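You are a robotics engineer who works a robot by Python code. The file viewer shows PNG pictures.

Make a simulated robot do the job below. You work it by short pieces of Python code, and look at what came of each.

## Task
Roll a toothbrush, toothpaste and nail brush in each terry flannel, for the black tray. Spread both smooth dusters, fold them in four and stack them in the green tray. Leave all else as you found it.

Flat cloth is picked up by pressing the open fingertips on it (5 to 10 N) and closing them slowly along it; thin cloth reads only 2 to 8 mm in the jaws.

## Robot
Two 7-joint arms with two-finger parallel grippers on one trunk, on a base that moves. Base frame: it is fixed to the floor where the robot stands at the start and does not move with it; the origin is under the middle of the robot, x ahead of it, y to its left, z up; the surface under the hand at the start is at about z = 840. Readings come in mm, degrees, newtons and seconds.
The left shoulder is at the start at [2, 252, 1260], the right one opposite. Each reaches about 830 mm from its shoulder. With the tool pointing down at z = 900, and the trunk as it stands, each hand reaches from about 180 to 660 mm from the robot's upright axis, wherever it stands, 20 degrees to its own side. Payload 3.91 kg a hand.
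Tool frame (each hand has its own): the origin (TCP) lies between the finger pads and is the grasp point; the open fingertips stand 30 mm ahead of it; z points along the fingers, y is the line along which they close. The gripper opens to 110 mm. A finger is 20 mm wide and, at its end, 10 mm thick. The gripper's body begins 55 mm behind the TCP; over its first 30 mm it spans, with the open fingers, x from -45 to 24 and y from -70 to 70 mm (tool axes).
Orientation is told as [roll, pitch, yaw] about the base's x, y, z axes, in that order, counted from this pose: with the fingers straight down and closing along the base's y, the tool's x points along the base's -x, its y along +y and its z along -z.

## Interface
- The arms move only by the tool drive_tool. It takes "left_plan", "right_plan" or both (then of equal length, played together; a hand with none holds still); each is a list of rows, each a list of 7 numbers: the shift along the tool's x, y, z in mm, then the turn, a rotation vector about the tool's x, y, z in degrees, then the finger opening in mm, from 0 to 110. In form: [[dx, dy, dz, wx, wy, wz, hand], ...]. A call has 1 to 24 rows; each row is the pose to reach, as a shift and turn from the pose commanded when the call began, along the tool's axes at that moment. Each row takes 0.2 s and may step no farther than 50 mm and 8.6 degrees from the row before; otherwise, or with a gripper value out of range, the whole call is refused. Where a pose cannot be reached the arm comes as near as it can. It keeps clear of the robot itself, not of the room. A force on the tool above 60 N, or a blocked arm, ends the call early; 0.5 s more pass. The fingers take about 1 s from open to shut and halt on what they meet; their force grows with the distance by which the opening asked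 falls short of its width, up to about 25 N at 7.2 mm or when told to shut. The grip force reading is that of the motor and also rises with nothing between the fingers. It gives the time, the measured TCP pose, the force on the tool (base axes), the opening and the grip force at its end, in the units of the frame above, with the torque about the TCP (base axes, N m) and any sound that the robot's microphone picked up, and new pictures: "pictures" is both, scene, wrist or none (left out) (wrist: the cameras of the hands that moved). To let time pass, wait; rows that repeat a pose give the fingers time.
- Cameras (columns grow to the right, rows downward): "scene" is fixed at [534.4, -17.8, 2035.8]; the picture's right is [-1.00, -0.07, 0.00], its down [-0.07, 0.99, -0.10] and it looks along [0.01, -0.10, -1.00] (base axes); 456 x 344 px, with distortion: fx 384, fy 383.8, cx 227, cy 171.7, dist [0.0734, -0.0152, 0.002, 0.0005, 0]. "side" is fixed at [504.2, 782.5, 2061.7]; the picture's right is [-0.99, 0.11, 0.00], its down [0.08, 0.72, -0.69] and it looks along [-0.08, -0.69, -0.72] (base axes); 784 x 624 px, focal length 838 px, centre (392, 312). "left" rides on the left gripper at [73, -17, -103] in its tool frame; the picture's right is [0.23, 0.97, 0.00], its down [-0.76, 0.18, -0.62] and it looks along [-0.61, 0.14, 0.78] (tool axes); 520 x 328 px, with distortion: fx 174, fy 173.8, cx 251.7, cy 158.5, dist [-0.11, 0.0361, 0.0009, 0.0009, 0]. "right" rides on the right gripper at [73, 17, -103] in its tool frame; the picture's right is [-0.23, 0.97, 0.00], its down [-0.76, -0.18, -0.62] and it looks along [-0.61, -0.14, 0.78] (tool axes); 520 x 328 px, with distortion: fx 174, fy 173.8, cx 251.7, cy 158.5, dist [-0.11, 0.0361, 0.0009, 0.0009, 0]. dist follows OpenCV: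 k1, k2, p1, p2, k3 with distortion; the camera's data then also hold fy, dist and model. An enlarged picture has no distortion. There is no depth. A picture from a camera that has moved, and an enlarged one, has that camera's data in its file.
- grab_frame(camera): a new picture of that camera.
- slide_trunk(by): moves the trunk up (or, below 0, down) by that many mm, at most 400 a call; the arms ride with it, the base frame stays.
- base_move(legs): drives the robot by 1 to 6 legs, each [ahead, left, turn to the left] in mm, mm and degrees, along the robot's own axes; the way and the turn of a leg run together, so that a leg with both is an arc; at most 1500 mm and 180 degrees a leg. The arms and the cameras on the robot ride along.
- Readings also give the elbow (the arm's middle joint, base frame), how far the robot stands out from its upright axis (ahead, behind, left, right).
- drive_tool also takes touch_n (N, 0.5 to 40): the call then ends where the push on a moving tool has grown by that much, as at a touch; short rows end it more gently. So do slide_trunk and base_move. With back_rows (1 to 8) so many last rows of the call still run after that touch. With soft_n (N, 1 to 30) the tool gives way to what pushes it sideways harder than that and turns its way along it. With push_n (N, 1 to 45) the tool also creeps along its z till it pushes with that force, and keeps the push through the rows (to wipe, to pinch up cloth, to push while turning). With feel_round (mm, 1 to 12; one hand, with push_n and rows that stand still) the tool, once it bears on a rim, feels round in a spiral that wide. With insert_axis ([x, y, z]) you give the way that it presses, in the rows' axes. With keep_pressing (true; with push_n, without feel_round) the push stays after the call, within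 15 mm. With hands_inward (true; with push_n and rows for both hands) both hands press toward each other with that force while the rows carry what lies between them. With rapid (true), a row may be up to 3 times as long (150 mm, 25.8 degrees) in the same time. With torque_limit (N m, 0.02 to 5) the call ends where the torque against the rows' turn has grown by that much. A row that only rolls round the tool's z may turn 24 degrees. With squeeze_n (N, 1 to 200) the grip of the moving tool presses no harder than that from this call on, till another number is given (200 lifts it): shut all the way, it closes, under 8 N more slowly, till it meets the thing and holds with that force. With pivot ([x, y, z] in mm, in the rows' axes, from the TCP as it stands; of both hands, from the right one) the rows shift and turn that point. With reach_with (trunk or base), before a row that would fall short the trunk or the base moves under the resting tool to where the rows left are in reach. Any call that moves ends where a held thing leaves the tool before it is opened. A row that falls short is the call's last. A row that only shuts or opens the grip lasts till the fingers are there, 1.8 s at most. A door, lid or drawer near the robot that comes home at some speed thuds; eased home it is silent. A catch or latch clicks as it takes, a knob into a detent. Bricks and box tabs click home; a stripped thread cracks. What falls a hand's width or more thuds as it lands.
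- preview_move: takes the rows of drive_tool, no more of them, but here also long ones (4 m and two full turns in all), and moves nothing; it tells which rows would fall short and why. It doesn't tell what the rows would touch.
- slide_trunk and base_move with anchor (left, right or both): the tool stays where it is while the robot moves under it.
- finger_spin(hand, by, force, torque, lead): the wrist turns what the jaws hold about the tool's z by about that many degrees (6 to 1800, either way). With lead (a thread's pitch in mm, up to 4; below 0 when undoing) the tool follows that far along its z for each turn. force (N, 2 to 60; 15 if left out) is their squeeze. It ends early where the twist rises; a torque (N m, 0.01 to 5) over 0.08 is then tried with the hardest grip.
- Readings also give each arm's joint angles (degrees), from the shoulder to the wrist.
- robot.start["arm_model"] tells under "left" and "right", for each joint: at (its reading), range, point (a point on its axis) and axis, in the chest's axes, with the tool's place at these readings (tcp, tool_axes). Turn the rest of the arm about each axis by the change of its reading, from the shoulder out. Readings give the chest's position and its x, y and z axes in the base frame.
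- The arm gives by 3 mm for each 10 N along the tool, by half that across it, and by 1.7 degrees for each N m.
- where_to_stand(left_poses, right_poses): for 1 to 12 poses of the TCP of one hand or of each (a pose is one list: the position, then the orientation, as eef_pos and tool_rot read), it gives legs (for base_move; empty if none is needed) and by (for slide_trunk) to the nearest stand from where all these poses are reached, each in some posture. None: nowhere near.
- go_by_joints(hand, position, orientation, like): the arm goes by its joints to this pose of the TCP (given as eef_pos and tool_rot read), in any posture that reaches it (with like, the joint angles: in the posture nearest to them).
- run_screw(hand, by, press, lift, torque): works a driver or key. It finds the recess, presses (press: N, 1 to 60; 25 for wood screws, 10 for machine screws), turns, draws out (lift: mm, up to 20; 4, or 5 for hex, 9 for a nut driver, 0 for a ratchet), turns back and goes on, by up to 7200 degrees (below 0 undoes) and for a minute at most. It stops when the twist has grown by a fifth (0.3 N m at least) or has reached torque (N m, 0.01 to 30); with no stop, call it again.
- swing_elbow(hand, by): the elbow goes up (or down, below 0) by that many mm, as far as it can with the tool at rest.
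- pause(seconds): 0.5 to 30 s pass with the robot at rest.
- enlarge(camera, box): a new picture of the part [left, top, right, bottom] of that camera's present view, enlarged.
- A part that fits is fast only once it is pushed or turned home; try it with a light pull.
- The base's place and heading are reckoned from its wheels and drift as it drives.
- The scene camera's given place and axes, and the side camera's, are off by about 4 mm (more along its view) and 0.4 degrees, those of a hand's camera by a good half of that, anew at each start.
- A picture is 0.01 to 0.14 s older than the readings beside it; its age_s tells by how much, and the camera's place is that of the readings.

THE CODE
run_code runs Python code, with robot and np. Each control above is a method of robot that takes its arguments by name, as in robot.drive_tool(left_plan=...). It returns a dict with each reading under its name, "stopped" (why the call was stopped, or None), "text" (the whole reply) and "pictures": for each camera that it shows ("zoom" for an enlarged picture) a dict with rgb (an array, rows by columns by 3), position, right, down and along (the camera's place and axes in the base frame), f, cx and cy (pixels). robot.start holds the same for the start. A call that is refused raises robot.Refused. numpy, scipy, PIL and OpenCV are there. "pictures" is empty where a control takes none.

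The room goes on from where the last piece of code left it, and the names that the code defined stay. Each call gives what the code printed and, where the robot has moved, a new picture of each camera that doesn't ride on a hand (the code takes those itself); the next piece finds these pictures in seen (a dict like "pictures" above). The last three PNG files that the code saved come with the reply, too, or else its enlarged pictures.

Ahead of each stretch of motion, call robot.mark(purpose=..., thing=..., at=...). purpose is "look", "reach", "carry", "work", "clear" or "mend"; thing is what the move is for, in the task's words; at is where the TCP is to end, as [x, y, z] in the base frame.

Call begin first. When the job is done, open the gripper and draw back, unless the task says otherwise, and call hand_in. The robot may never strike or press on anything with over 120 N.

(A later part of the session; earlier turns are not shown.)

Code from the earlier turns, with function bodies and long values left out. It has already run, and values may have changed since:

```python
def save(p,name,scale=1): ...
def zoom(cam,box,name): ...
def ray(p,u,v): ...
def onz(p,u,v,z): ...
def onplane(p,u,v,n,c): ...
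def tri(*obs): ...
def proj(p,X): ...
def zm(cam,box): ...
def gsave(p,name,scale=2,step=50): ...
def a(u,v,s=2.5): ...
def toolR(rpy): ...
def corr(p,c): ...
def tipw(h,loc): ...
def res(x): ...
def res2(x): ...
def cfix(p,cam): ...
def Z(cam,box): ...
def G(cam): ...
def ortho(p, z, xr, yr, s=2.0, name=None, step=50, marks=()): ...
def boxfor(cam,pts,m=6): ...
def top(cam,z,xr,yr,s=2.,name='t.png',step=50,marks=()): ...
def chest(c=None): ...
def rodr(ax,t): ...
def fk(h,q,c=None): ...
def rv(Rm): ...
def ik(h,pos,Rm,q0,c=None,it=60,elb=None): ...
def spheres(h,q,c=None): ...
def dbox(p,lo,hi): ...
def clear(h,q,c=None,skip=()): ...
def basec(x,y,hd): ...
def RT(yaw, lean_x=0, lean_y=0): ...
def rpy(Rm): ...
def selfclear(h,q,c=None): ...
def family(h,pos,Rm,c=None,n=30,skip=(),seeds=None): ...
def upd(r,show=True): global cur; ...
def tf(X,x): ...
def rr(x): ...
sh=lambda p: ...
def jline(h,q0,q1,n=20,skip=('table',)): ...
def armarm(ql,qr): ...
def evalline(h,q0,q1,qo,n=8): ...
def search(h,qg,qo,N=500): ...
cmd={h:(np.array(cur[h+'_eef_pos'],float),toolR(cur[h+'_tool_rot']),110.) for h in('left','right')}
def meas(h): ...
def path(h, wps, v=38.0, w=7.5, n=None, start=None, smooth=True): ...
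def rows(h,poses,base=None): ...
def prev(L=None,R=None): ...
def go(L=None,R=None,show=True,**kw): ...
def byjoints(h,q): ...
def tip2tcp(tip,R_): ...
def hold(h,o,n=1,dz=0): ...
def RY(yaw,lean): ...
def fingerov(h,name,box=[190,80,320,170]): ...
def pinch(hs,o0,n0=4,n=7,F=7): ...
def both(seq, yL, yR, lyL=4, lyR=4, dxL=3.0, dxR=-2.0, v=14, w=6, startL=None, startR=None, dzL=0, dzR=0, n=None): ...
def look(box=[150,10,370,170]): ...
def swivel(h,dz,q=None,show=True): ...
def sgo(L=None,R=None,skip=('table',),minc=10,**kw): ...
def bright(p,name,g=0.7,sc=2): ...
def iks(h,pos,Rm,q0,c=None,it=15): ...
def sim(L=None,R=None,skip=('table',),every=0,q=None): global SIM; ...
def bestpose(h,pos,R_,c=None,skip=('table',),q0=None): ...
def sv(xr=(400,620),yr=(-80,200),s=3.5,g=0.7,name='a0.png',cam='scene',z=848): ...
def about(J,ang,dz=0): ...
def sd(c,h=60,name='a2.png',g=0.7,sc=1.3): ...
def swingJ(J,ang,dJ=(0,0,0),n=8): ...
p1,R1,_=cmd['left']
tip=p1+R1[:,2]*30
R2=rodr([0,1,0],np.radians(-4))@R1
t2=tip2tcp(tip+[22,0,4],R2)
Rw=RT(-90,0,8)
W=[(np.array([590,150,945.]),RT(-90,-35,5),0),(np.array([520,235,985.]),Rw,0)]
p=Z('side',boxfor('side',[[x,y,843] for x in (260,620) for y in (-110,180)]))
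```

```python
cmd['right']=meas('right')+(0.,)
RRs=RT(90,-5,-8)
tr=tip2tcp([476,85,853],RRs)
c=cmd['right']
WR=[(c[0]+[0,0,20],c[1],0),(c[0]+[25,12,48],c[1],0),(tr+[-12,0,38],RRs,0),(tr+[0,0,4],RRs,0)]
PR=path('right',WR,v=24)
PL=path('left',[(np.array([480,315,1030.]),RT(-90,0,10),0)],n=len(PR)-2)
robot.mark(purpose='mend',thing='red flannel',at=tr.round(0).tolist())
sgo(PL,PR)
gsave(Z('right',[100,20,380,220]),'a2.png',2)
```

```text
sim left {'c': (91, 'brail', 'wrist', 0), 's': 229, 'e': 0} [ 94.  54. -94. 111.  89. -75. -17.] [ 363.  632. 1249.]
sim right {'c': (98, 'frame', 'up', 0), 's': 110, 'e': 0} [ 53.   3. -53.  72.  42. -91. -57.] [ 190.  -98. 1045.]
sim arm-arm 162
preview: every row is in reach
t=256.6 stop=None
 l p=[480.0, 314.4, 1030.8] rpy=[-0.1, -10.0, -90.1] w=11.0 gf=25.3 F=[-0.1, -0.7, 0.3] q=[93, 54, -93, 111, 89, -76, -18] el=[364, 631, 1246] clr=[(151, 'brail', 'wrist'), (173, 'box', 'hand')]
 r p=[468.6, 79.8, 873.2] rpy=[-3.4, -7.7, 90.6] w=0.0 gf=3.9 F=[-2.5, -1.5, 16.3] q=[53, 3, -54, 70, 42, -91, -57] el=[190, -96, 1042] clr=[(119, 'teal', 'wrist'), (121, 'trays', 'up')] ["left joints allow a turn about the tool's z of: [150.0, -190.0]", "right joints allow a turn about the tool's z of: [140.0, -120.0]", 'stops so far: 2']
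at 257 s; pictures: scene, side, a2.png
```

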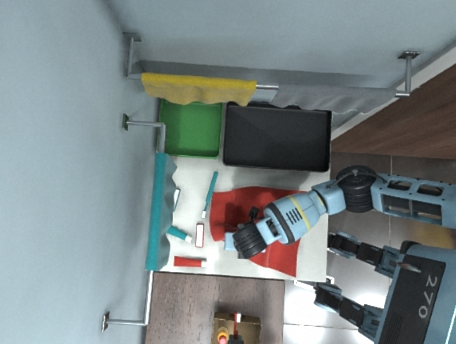

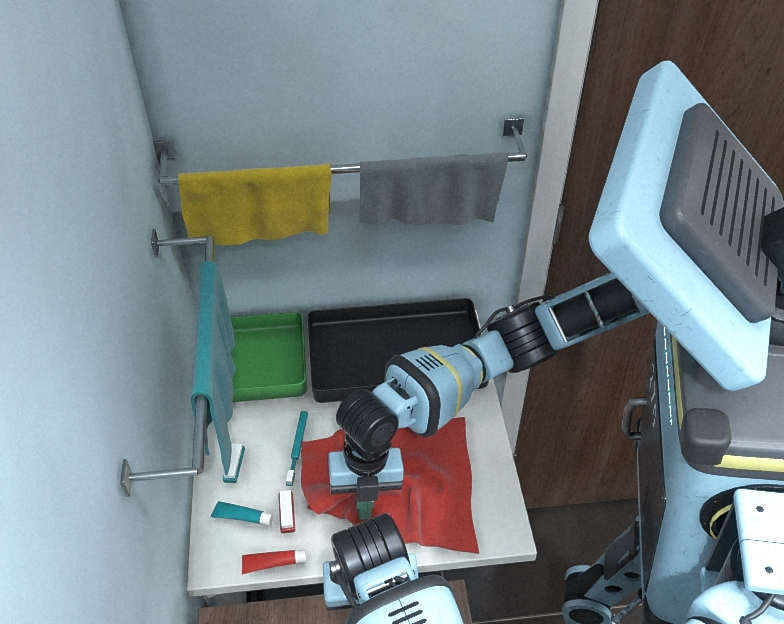

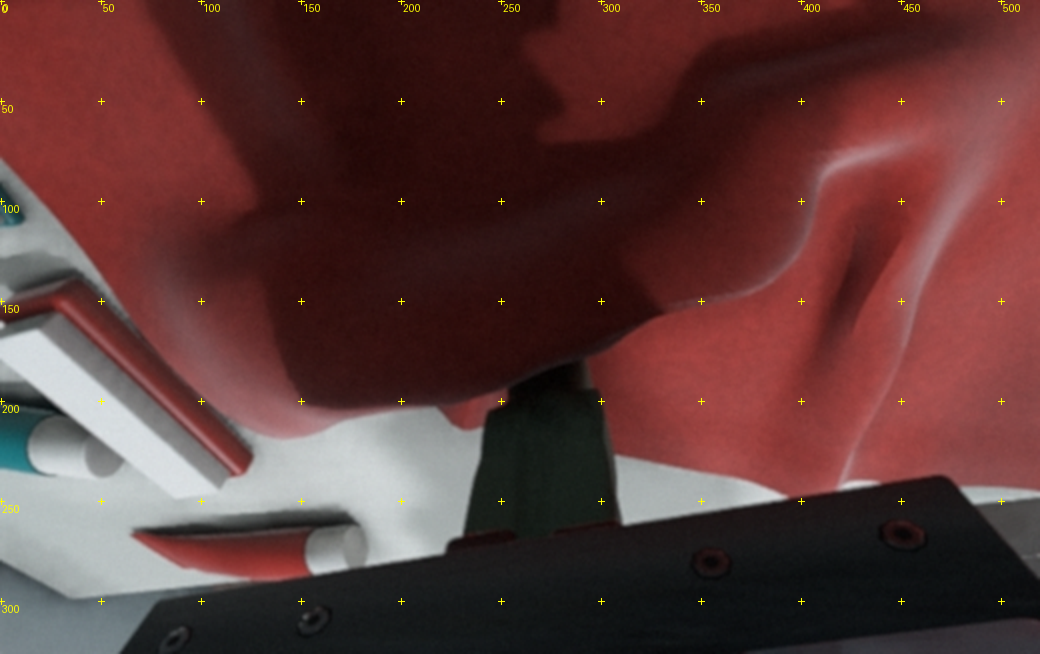

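```python
c=cmd['right']; print(c[0])
PR=[(c[0]+[14*k/8,58*k/8,4.5],c[1],0) for k in range(0,9)]
robot.mark(purpose='mend',thing='red flannel',at=PR[-1][0].round(0).tolist())
sgo(R=PR)
gsave(Z('right',[60,0,440,240]),'a2.png',2)
p=Z('side',boxfor('side',[[x,y,843] for x in (260,620) for y in (-110,180)]));bright(p,'a1.png',0.7,1.4)
```

```text
[468.6  79.8 873.2]
sim right {'c': (106, 'teal', 'wrist', 8), 's': 91, 'e': 0.1} [ 55.  -6. -56.  61.  40. -89. -56.] [ 208.  -49. 1057.]
sim arm-arm 110
preview: every row is in reach
t=258.8 stop=None
 l p=[480.4, 314.4, 1030.9] rpy=[-0.1, -10.0, -90.1] w=11.0 gf=24.8 F=[0.0, -0.3, 0.2] q=[93, 54, -93, 111, 89, -76, -18] el=[364, 631, 1246] clr=[(150, 'brail', 'wrist'), (173, 'box', 'hand')]
 r p=[482.8, 136.7, 873.6] rpy=[-3.2, -7.5, 90.5] w=0.0 gf=4.5 F=[-1.3, -2.4, 8.6] q=[55, -6, -56, 60, 40, -89, -56] el=[209, -48, 1056] clr=[(104, 'teal', 'wrist'), (133, 'counter', 'hand')] ["right joints allow a turn about the tool's z of: [90.0, -120.0]", 'stops so far: 2']
at 259 s; pictures: scene, side, a2.png, a1.png
```

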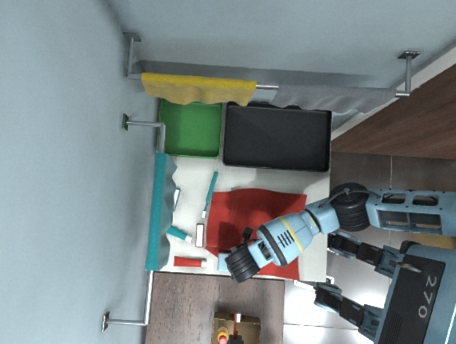

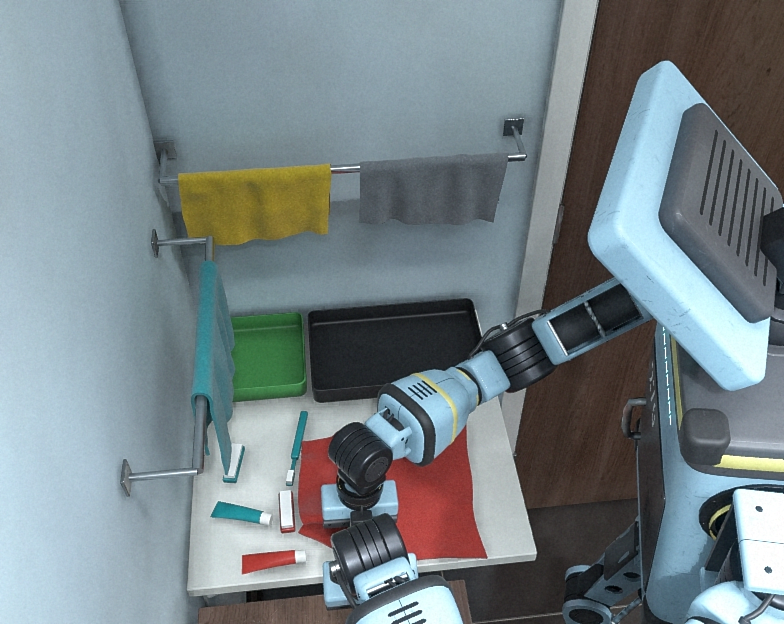

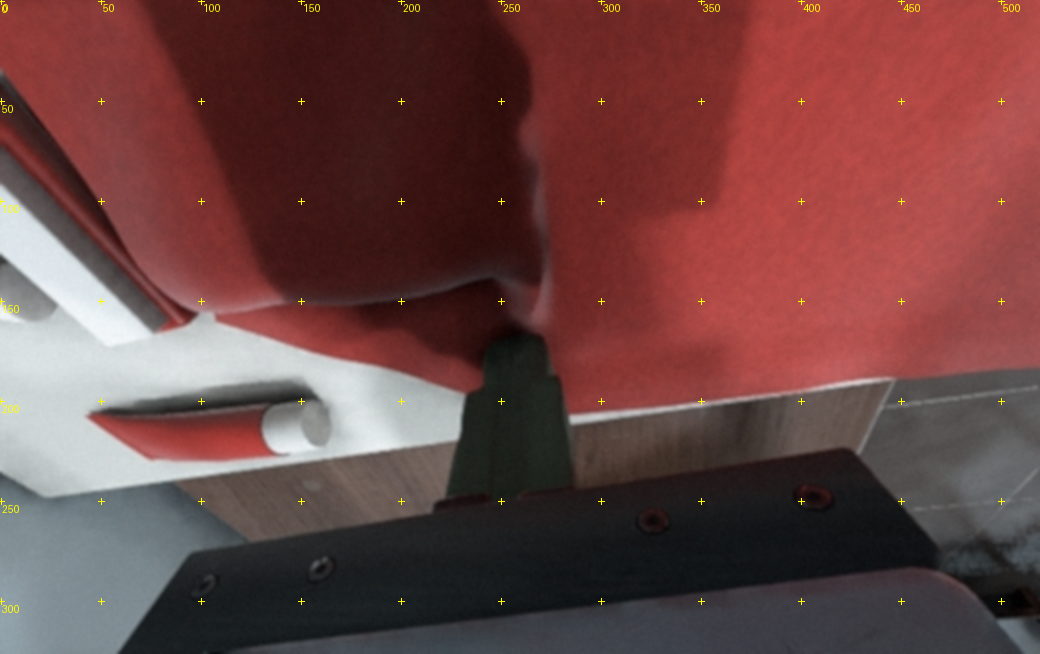

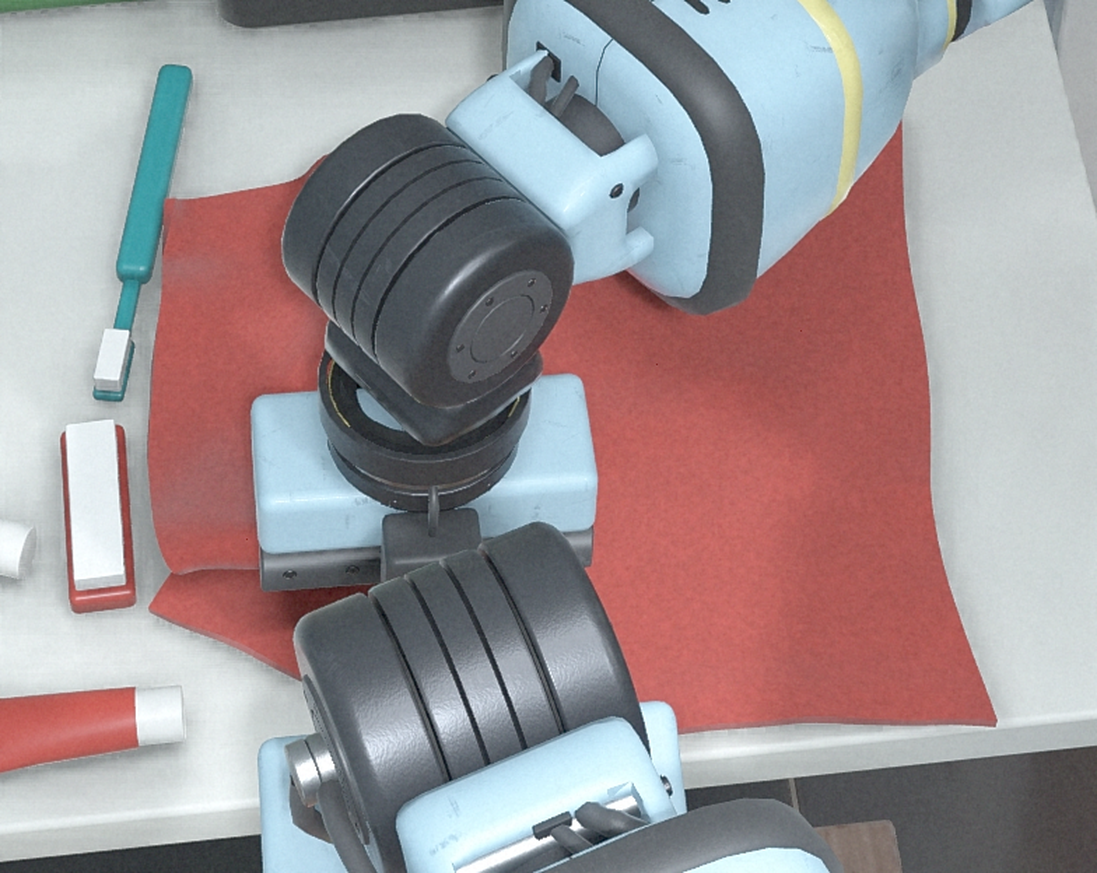

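```python
c=cmd['right']; print(c[0], meas('right')[0])
# commanded pose lies about 3.5 mm under the measured one while it presses
cmd['right']=(meas('right')[0]+[0.5,1,-3.5],meas('right')[1],0.)
c=cmd['right']; RRs=RT(90,-8,-3)
t0=tip2tcp([545,115,842.2],RRs); t1=tip2tcp([528,164,842.2],RRs)
WR=[(c[0]+[6,0,22],c[1],0),(t0+[-8,14,24],RRs,0),(t0+[0,3,8],RRs,0),(t0,RRs,0)]
PR=path('right',WR,v=15)
robot.mark(purpose='mend',thing='red flannel',at=t0.round(0).tolist())
sgo(R=PR)
gsave(Z('right',[60,0,440,240]),'a2.png',2)
p=Z('side',boxfor('side',[[x,y,843] for x in (420,640) for y in (0,180)]));bright(p,'a1.png',0.7,1.2)
```

```text
[482.6 137.8 877.7] [482.8 136.7 873.6]
sim right {'c': (63, 'teal', 'wrist', 6), 's': 92, 'e': 0.2} [ 63. -12. -56.  41.  38. -79. -62.] [ 235.  -22. 1096.]
sim arm-arm 101
preview: every row is in reach
t=260.5 stop=None
 l p=[480.5, 314.6, 1031.2] rpy=[-0.1, -10.0, -90.1] w=11.0 gf=25.1 F=[0.3, -0.2, 0.3] q=[93, 54, -93, 111, 89, -76, -18] el=[364, 631, 1246] clr=[(150, 'brail', 'wrist'), (173, 'box', 'hand')]
 r p=[540.1, 112.9, 873.8] rpy=[-8.0, -3.3, 90.6] w=0.0 gf=4.8 F=[-0.1, 0.8, 3.1] q=[62, -11, -56, 42, 38, -80, -63] el=[234, -24, 1095] clr=[(63, 'teal', 'wrist'), (137, 'counter', 'hand')] ["right joints allow a turn about the tool's z of: [100.0, -110.0]", 'stops so far: 2']
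at 261 s; pictures: scene, side, a2.png, a1.png
```

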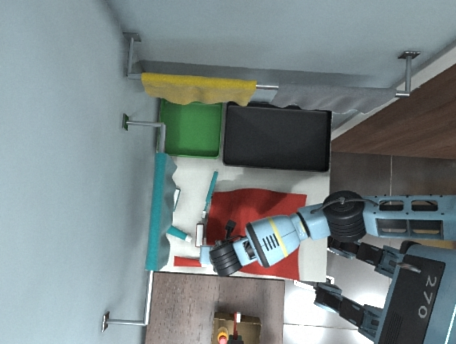

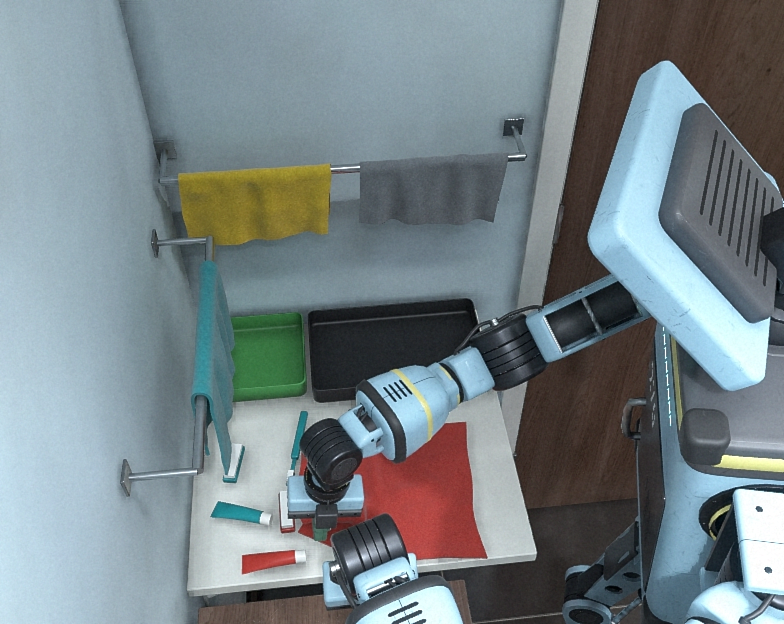

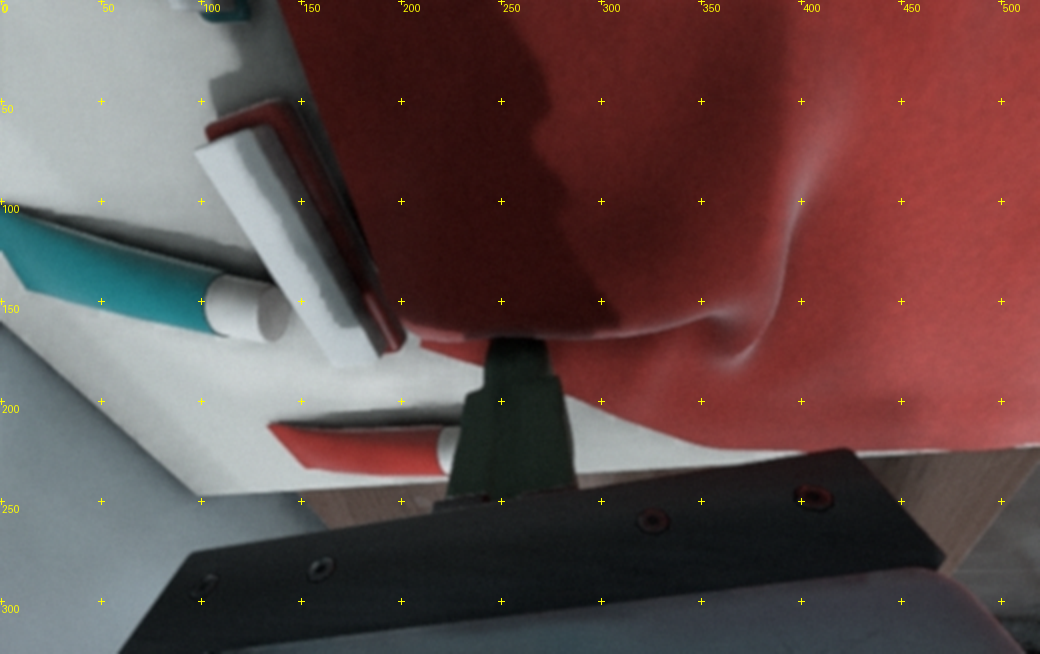

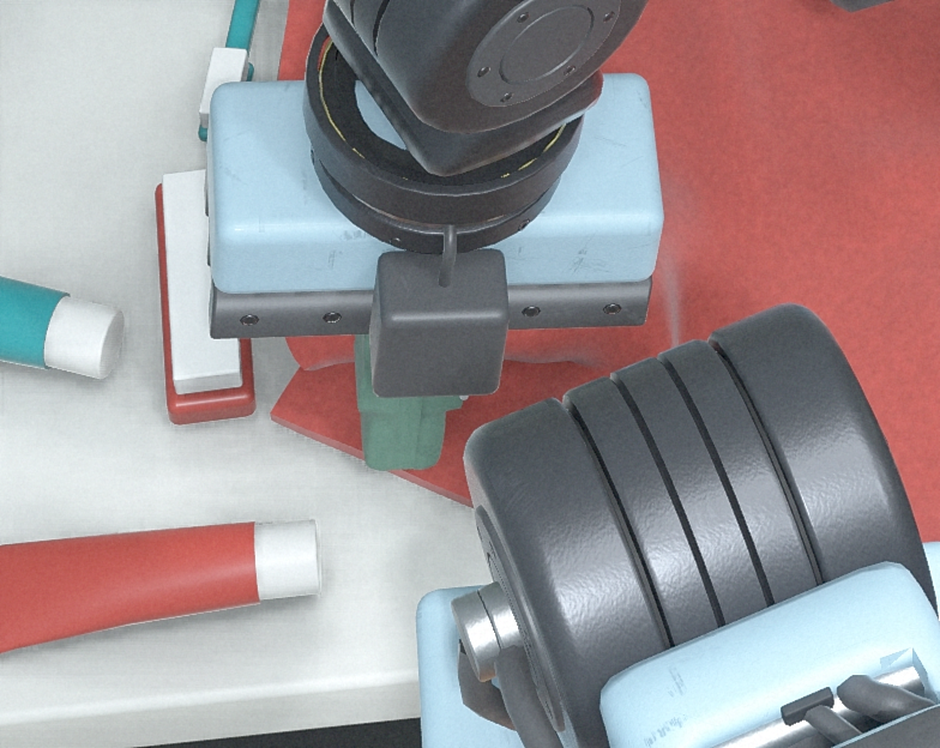

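```python
t1=tip2tcp([524,163,841.0],RRs)
PR=path('right',[(t0+[-6,6,-1.2],RRs,0),(t0+[-15,22,-1.2],RRs,0),(t1,RRs,0)],v=8)
robot.mark(purpose='mend',thing='red flannel',at=t1.round(0).tolist())
sgo(R=PR)
gsave(Z('right',[60,0,440,240]),'a2.png',2)
p=Z('side',boxfor('side',[[x,y,843] for x in (260,620) for y in (-110,180)]));bright(p,'a1.png',0.7,1.4)
```

```text
sim right {'c': (68, 'teal', 'wrist', 0), 's': 88, 'e': 0.1} [ 65. -12. -69.  45.  46. -78. -53.] [ 237.  -15. 1101.]
sim arm-arm 73
preview: every row is in reach
t=262.2 stop=None
 l p=[480.5, 314.4, 1030.6] rpy=[-0.1, -10.0, -90.1] w=11.0 gf=24.6 F=[0.3, -0.2, 0.2] q=[93, 54, -93, 111, 89, -76, -18] el=[364, 631, 1246] clr=[(150, 'brail', 'wrist'), (173, 'box', 'hand')]
 r p=[520.0, 160.2, 873.4] rpy=[-8.0, -3.1, 90.6] w=0.0 gf=3.8 F=[0.3, -1.5, 6.9] q=[60, -14, -58, 46, 35, -82, -57] el=[228, -5, 1086] clr=[(85, 'teal', 'wrist'), (108, 'box', 'hand')] ["right joints allow a turn about the tool's z of: [20.0, -120.0]", 'stops so far: 2']
at 262 s; pictures: scene, side, a2.png, a1.png
```

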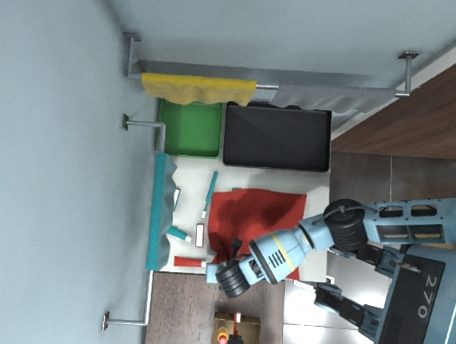

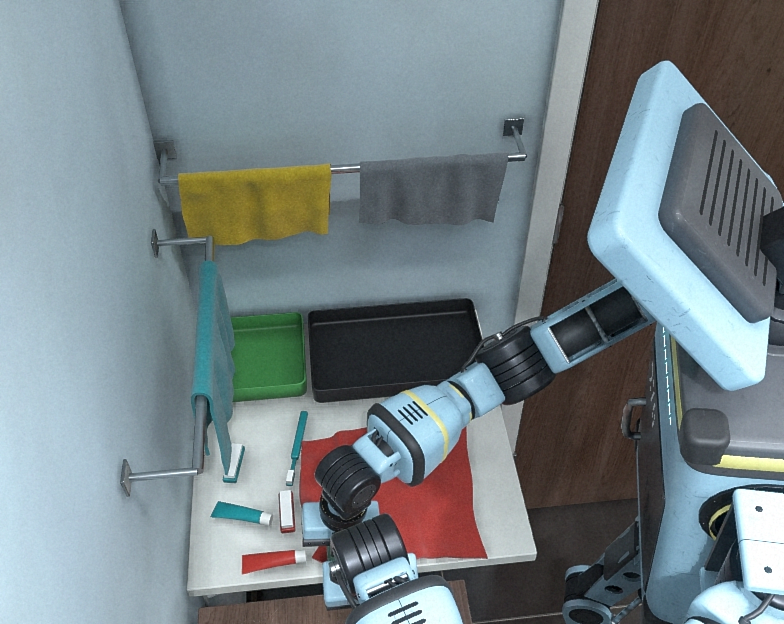

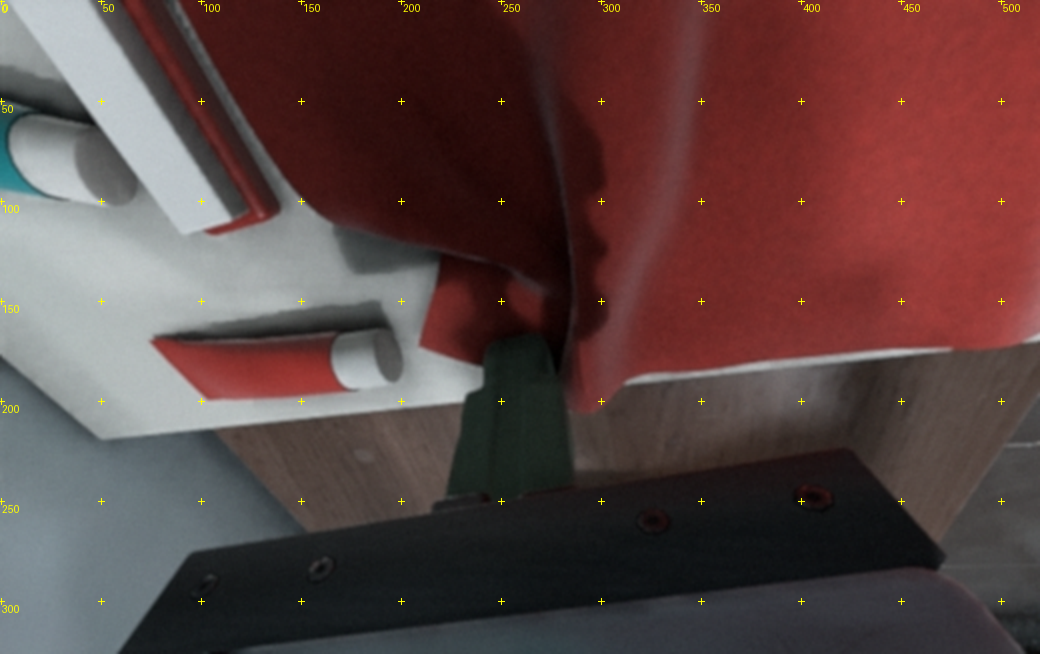

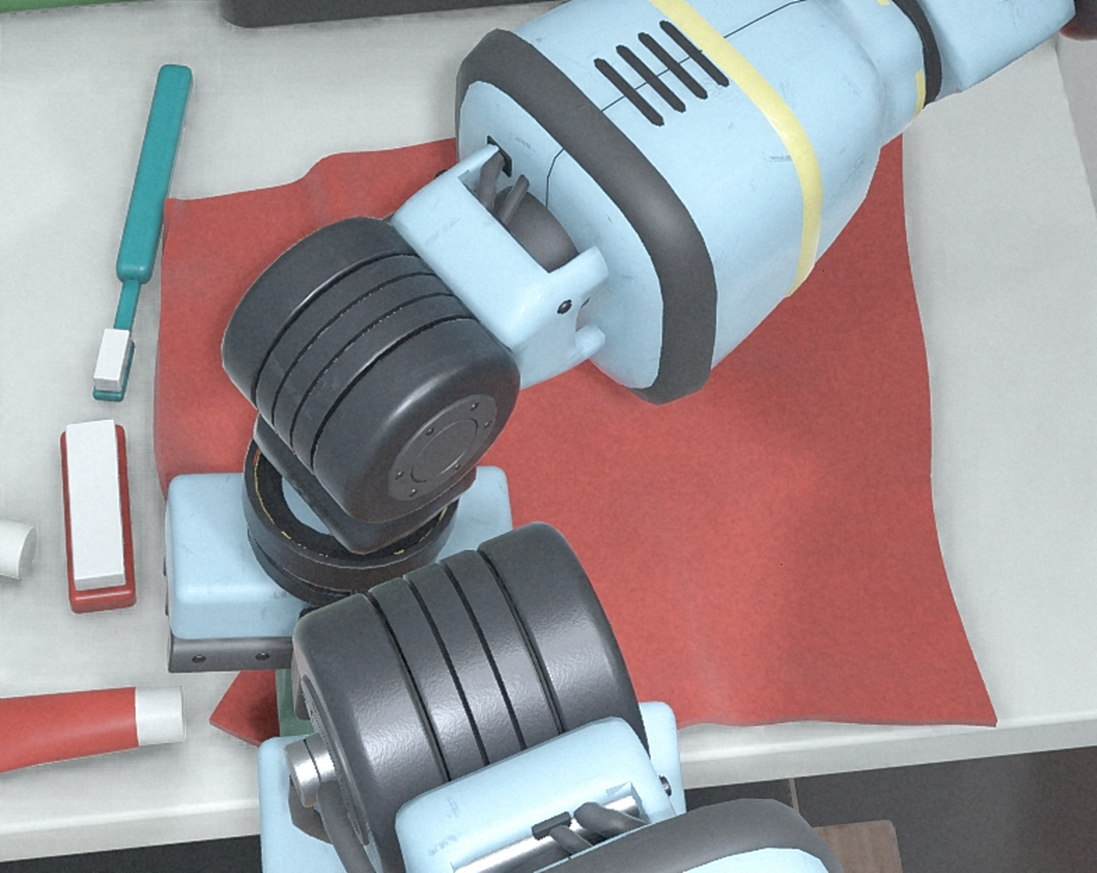

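```python
c=cmd['right']; RRs=RT(90,-5,-10)
WR=[(c[0]+[0,-2,30],c[1],0),(np.array([490,90,925.]),c[1],0),(np.array([420,-78,915.]),RRs,0)]
robot.mark(purpose='mend',thing='red flannel',at=[420,-78,915])
sgo(R=path('right',WR,v=36))
sv(xr=(230,680),yr=(-150,200),s=2.3)
p=Z('side',boxfor('side',[[x,y,843] for x in (260,620) for y in (-110,180)]));bright(p,'a1.png',0.7,1.4)
```

```text
sim right {'c': (55, 'grey', 'fore', 8), 's': 89, 'e': 0} [ 47.  26. -43.  91.  52. -97. -65.] [ 119. -215. 1041.]
sim arm-arm 71
preview: every row is in reach
t=264.5 stop=None
 l p=[480.6, 314.3, 1030.5] rpy=[-0.1, -10.0, -90.1] w=11.0 gf=25.2 F=[0.0, 0.0, 0.3] q=[93, 54, -93, 111, 89, -76, -18] el=[364, 631, 1246] clr=[(150, 'brail', 'wrist'), (173, 'box', 'hand')]
 r p=[418.5, -78.4, 915.3] rpy=[-5.0, -10.2, 90.7] w=0.0 gf=4.2 F=[-0.2, 0.1, 0.1] q=[47, 26, -43, 91, 52, -97, -65] el=[118, -215, 1040] clr=[(54, 'grey', 'fore'), (64, 'frame', 'up')] ["right joints allow a turn about the tool's z of: [260.0, -110.0]", 'stops so far: 2']
at 264 s; pictures: scene, side, a0.png, a1.png
```

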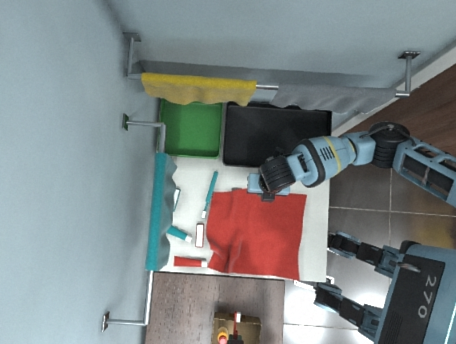

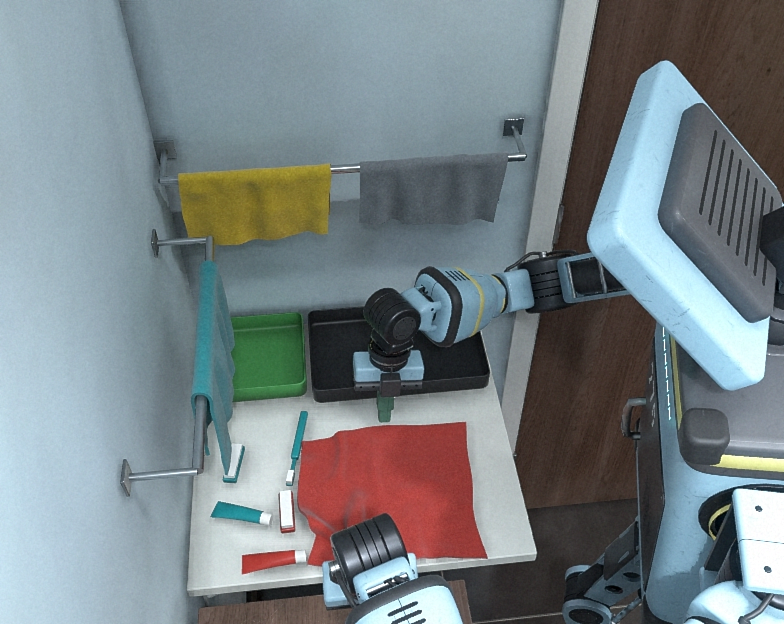

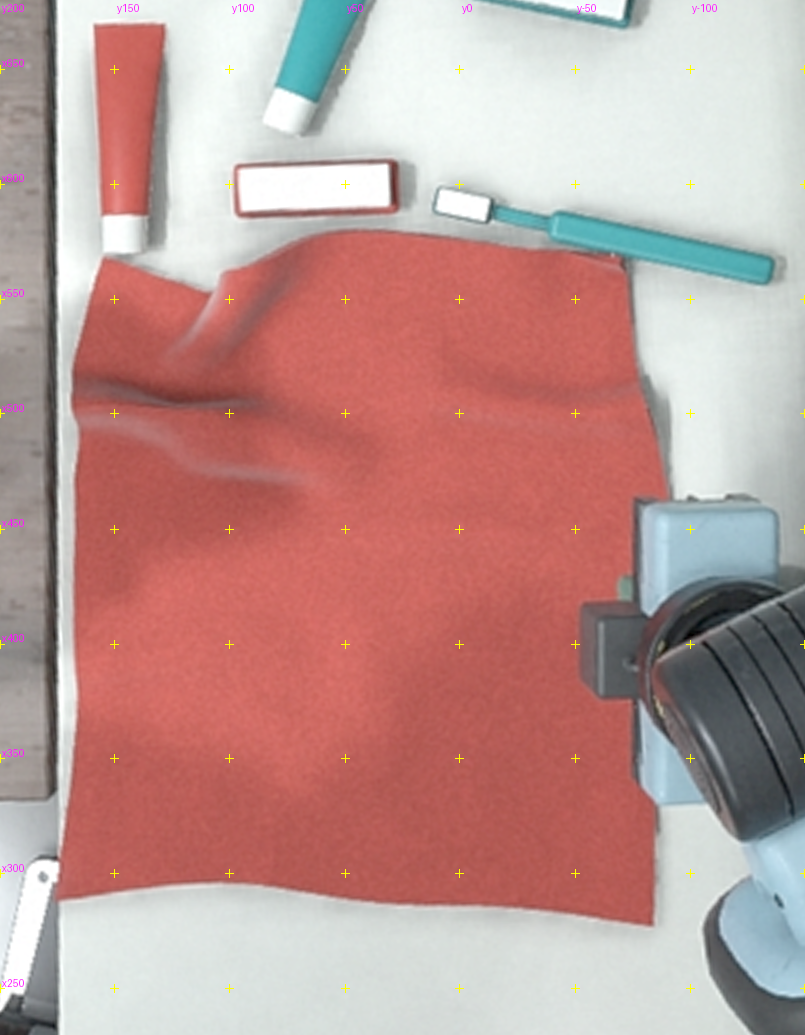

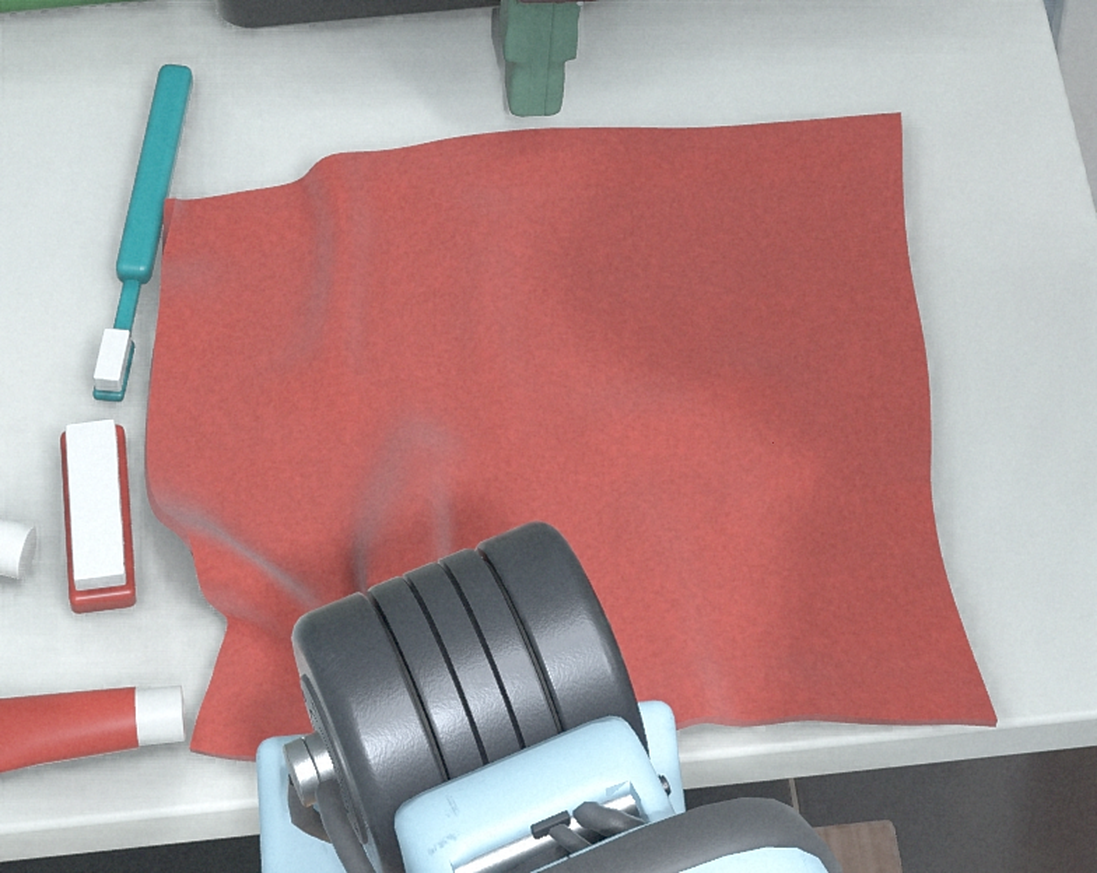

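```python
pl=Z('left',[130,0,390,200]); gsave(Z('left',[130,10,390,200]),'a1.png',2)
p=Z('side',boxfor('side',[[x,y,1000] for x in (400,560) for y in (200,420)]));bright(p,'a0.png',0.7,1.2)
p,_=top('scene',843,(260,420),(-110,190),3.2,'a2.png',step=25)
```

```text
at 264 s; pictures: a1.png, a0.png, a2.png
```

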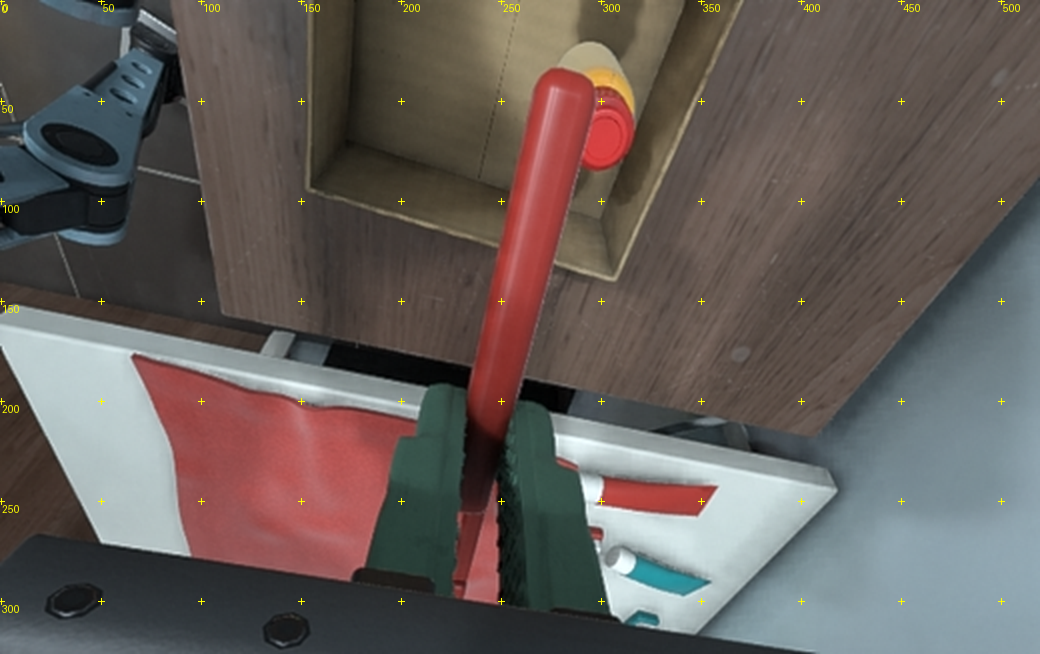

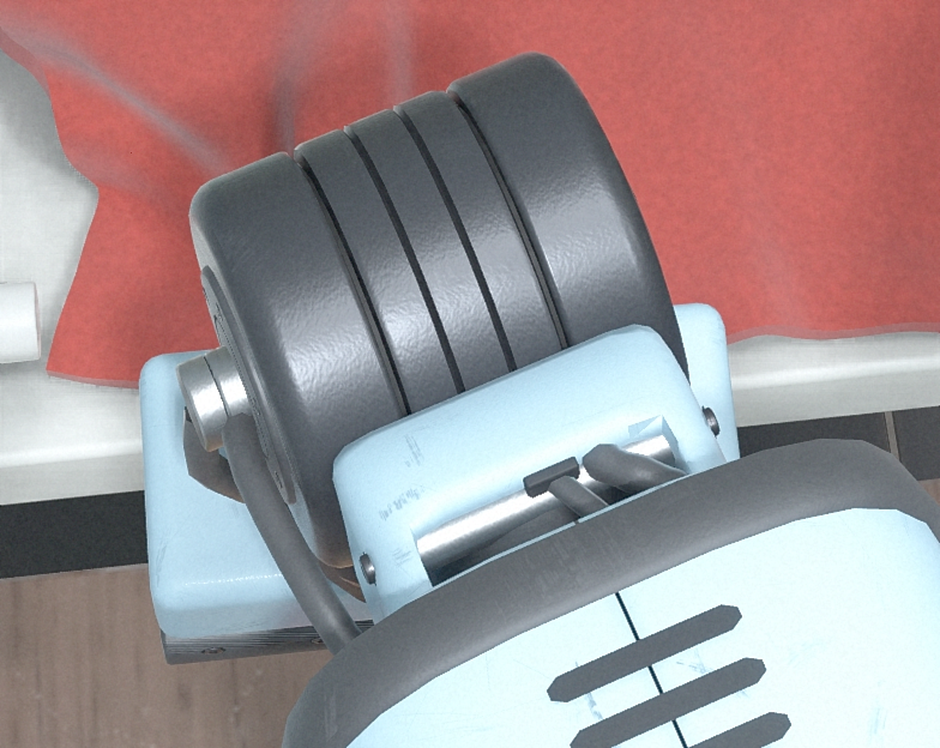

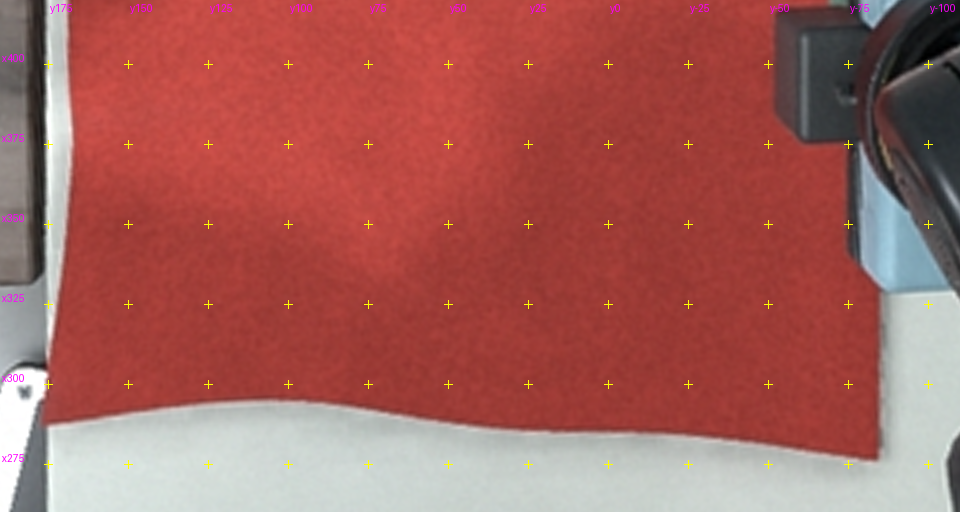

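```python
cmd['right']=meas('right')+(0.,)
Rt=RT(-93,0,2); tl=tip2tcp([375,47,847],Rt)
WL=[(np.array([400,110,935.]),RT(-92,0,4),0),(tl+[0,3,25],Rt,0),(tl,Rt,0)]
PL=path('left',WL[:2],v=38)+path('left',WL[2:],n=2,start=WL[1])
PR=path('right',[(np.array([305,-110,915.]),RT(90,0,-10),30)],n=6)
robot.mark(purpose='carry',thing='red toothbrush',at=tl.round(0).tolist())
sgo(PL,PR)
gsave(Z('left',[130,10,390,200]),'a1.png',1.5)
```

```text
sim left {'c': (144, 'box', 'hand', 4), 's': 141, 'e': 0.2} [  80.    3. -103.   80.   75.  -72.    5.] [ 385.  350. 1157.]
sim right {'c': (24, 'frame', 'up', 5), 's': 177, 'e': 0} [  34.   40.  -37.  112.   59. -101.  -59.] [  30. -267. 1036.]
sim arm-arm 76
preview: every row is in reach
t=267.1 stop=None
 l p=[375.3, 46.9, 878.5] rpy=[0.4, -1.5, -93.1] w=11.0 gf=24.9 F=[0.8, -1.3, 5.0] q=[80, 2, -103, 80, 75, -73, 5] el=[385, 347, 1159] clr=[(167, 'box', 'fore'), (176, 'trays', 'hand')]
 r p=[305.2, -110.6, 914.1] rpy=[-0.1, -10.0, 90.1] w=30.0 gf=0.1 F=[-0.1, 0.0, 0.2] q=[35, 40, -38, 112, 59, -101, -60] el=[30, -267, 1037] clr=[(23, 'frame', 'up'), (24, 'grey', 'fore')] ["left joints allow a turn about the tool's z of: [170.0, -200.0]", "right joints allow a turn about the tool's z of: [240.0, -120.0]", 'stops so far: 2']
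at 267 s; pictures: scene, side, a1.png
```

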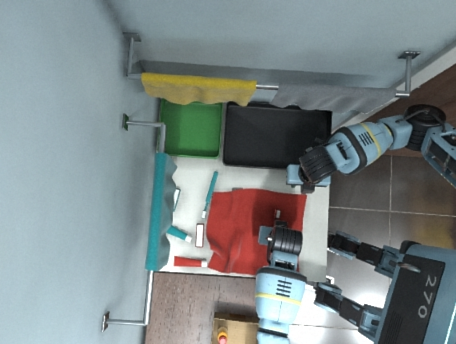

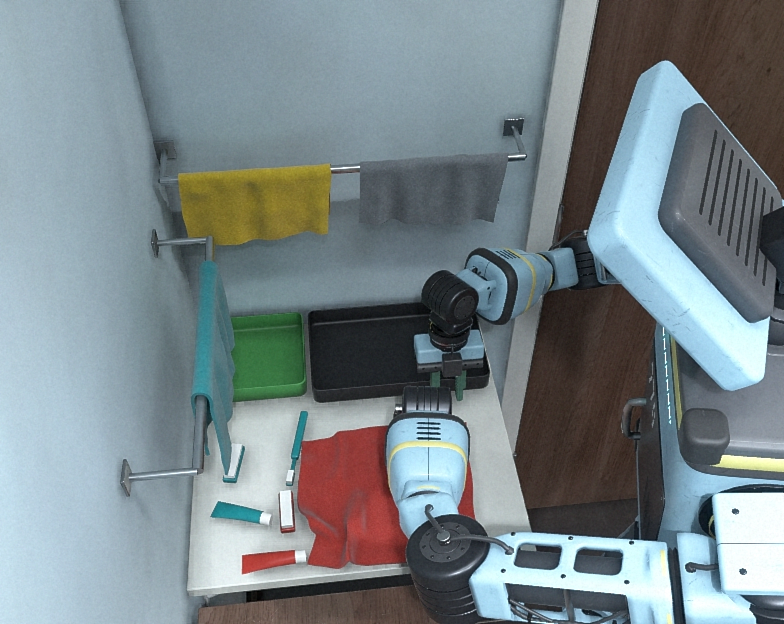

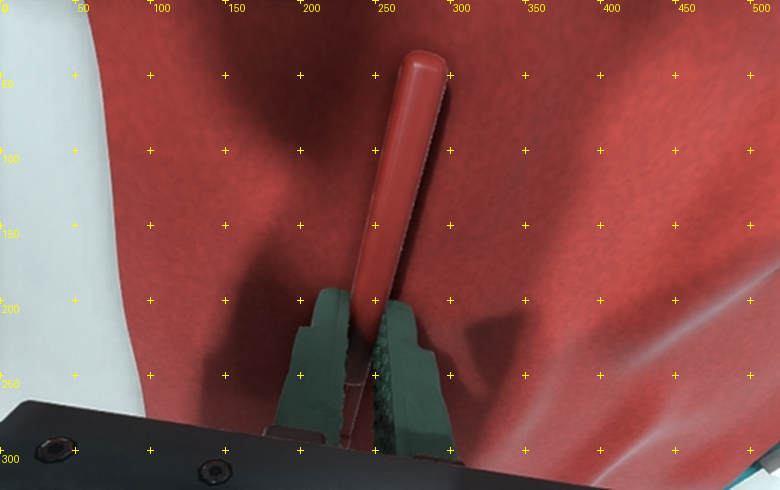

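```python
Rp=RY(0,-18); tp=tip2tcp([607,150,848],Rp)
c=cmd['left']
robot.mark(purpose='clear',thing='red toothbrush',at=[375,47,905])
PL=[(c[0]+[0,0,1.5],c[1],24),(c[0]+[0,0,2],c[1],24)]
W=[(c[0]+[0,2,32],c[1],26),(np.array([500,120,925.]),RY(-40,-10),40),(tp+[-8,0,34],Rp,44)]
PL+=path('left',W,start=PL[-1],w=8)
robot.mark(purpose='reach',thing='red toothpaste',at=tp.round(0).tolist())
sgo(PL)
pl=Z('left',[130,10,390,200]); gsave(pl,'a1.png',2)
sv(xr=(260,680),yr=(-110,190),s=2.6)
```

```text
sim left {'c': (48, 'teal', 'wrist', 14), 's': 141, 'e': 0} [ 81.  15. -95.  68.  61. -71.  75.] [ 403.  420. 1169.]
sim arm-arm 77
preview: every row is in reach
t=271.1 stop=None
 l p=[589.0, 150.0, 910.7] rpy=[0.1, -18.1, -0.3] w=43.0 gf=0.0 F=[-0.1, -0.4, 0.4] q=[81, 15, -95, 68, 61, -71, 76] el=[404, 420, 1170] clr=[(49, 'teal', 'wrist'), (108, 'brail', 'wrist')]
 r p=[305.4, -110.3, 914.2] rpy=[-0.1, -10.0, 90.1] w=30.0 gf=0.0 F=[0.0, -0.1, -0.1] q=[35, 40, -38, 112, 59, -101, -59] el=[30, -267, 1037] clr=[(23, 'frame', 'up'), (24, 'grey', 'fore')] ["left joints allow a turn about the tool's z of: [250.0, -140.0]", 'stops so far: 2']
at 271 s; pictures: scene, side, a1.png, a0.png
```

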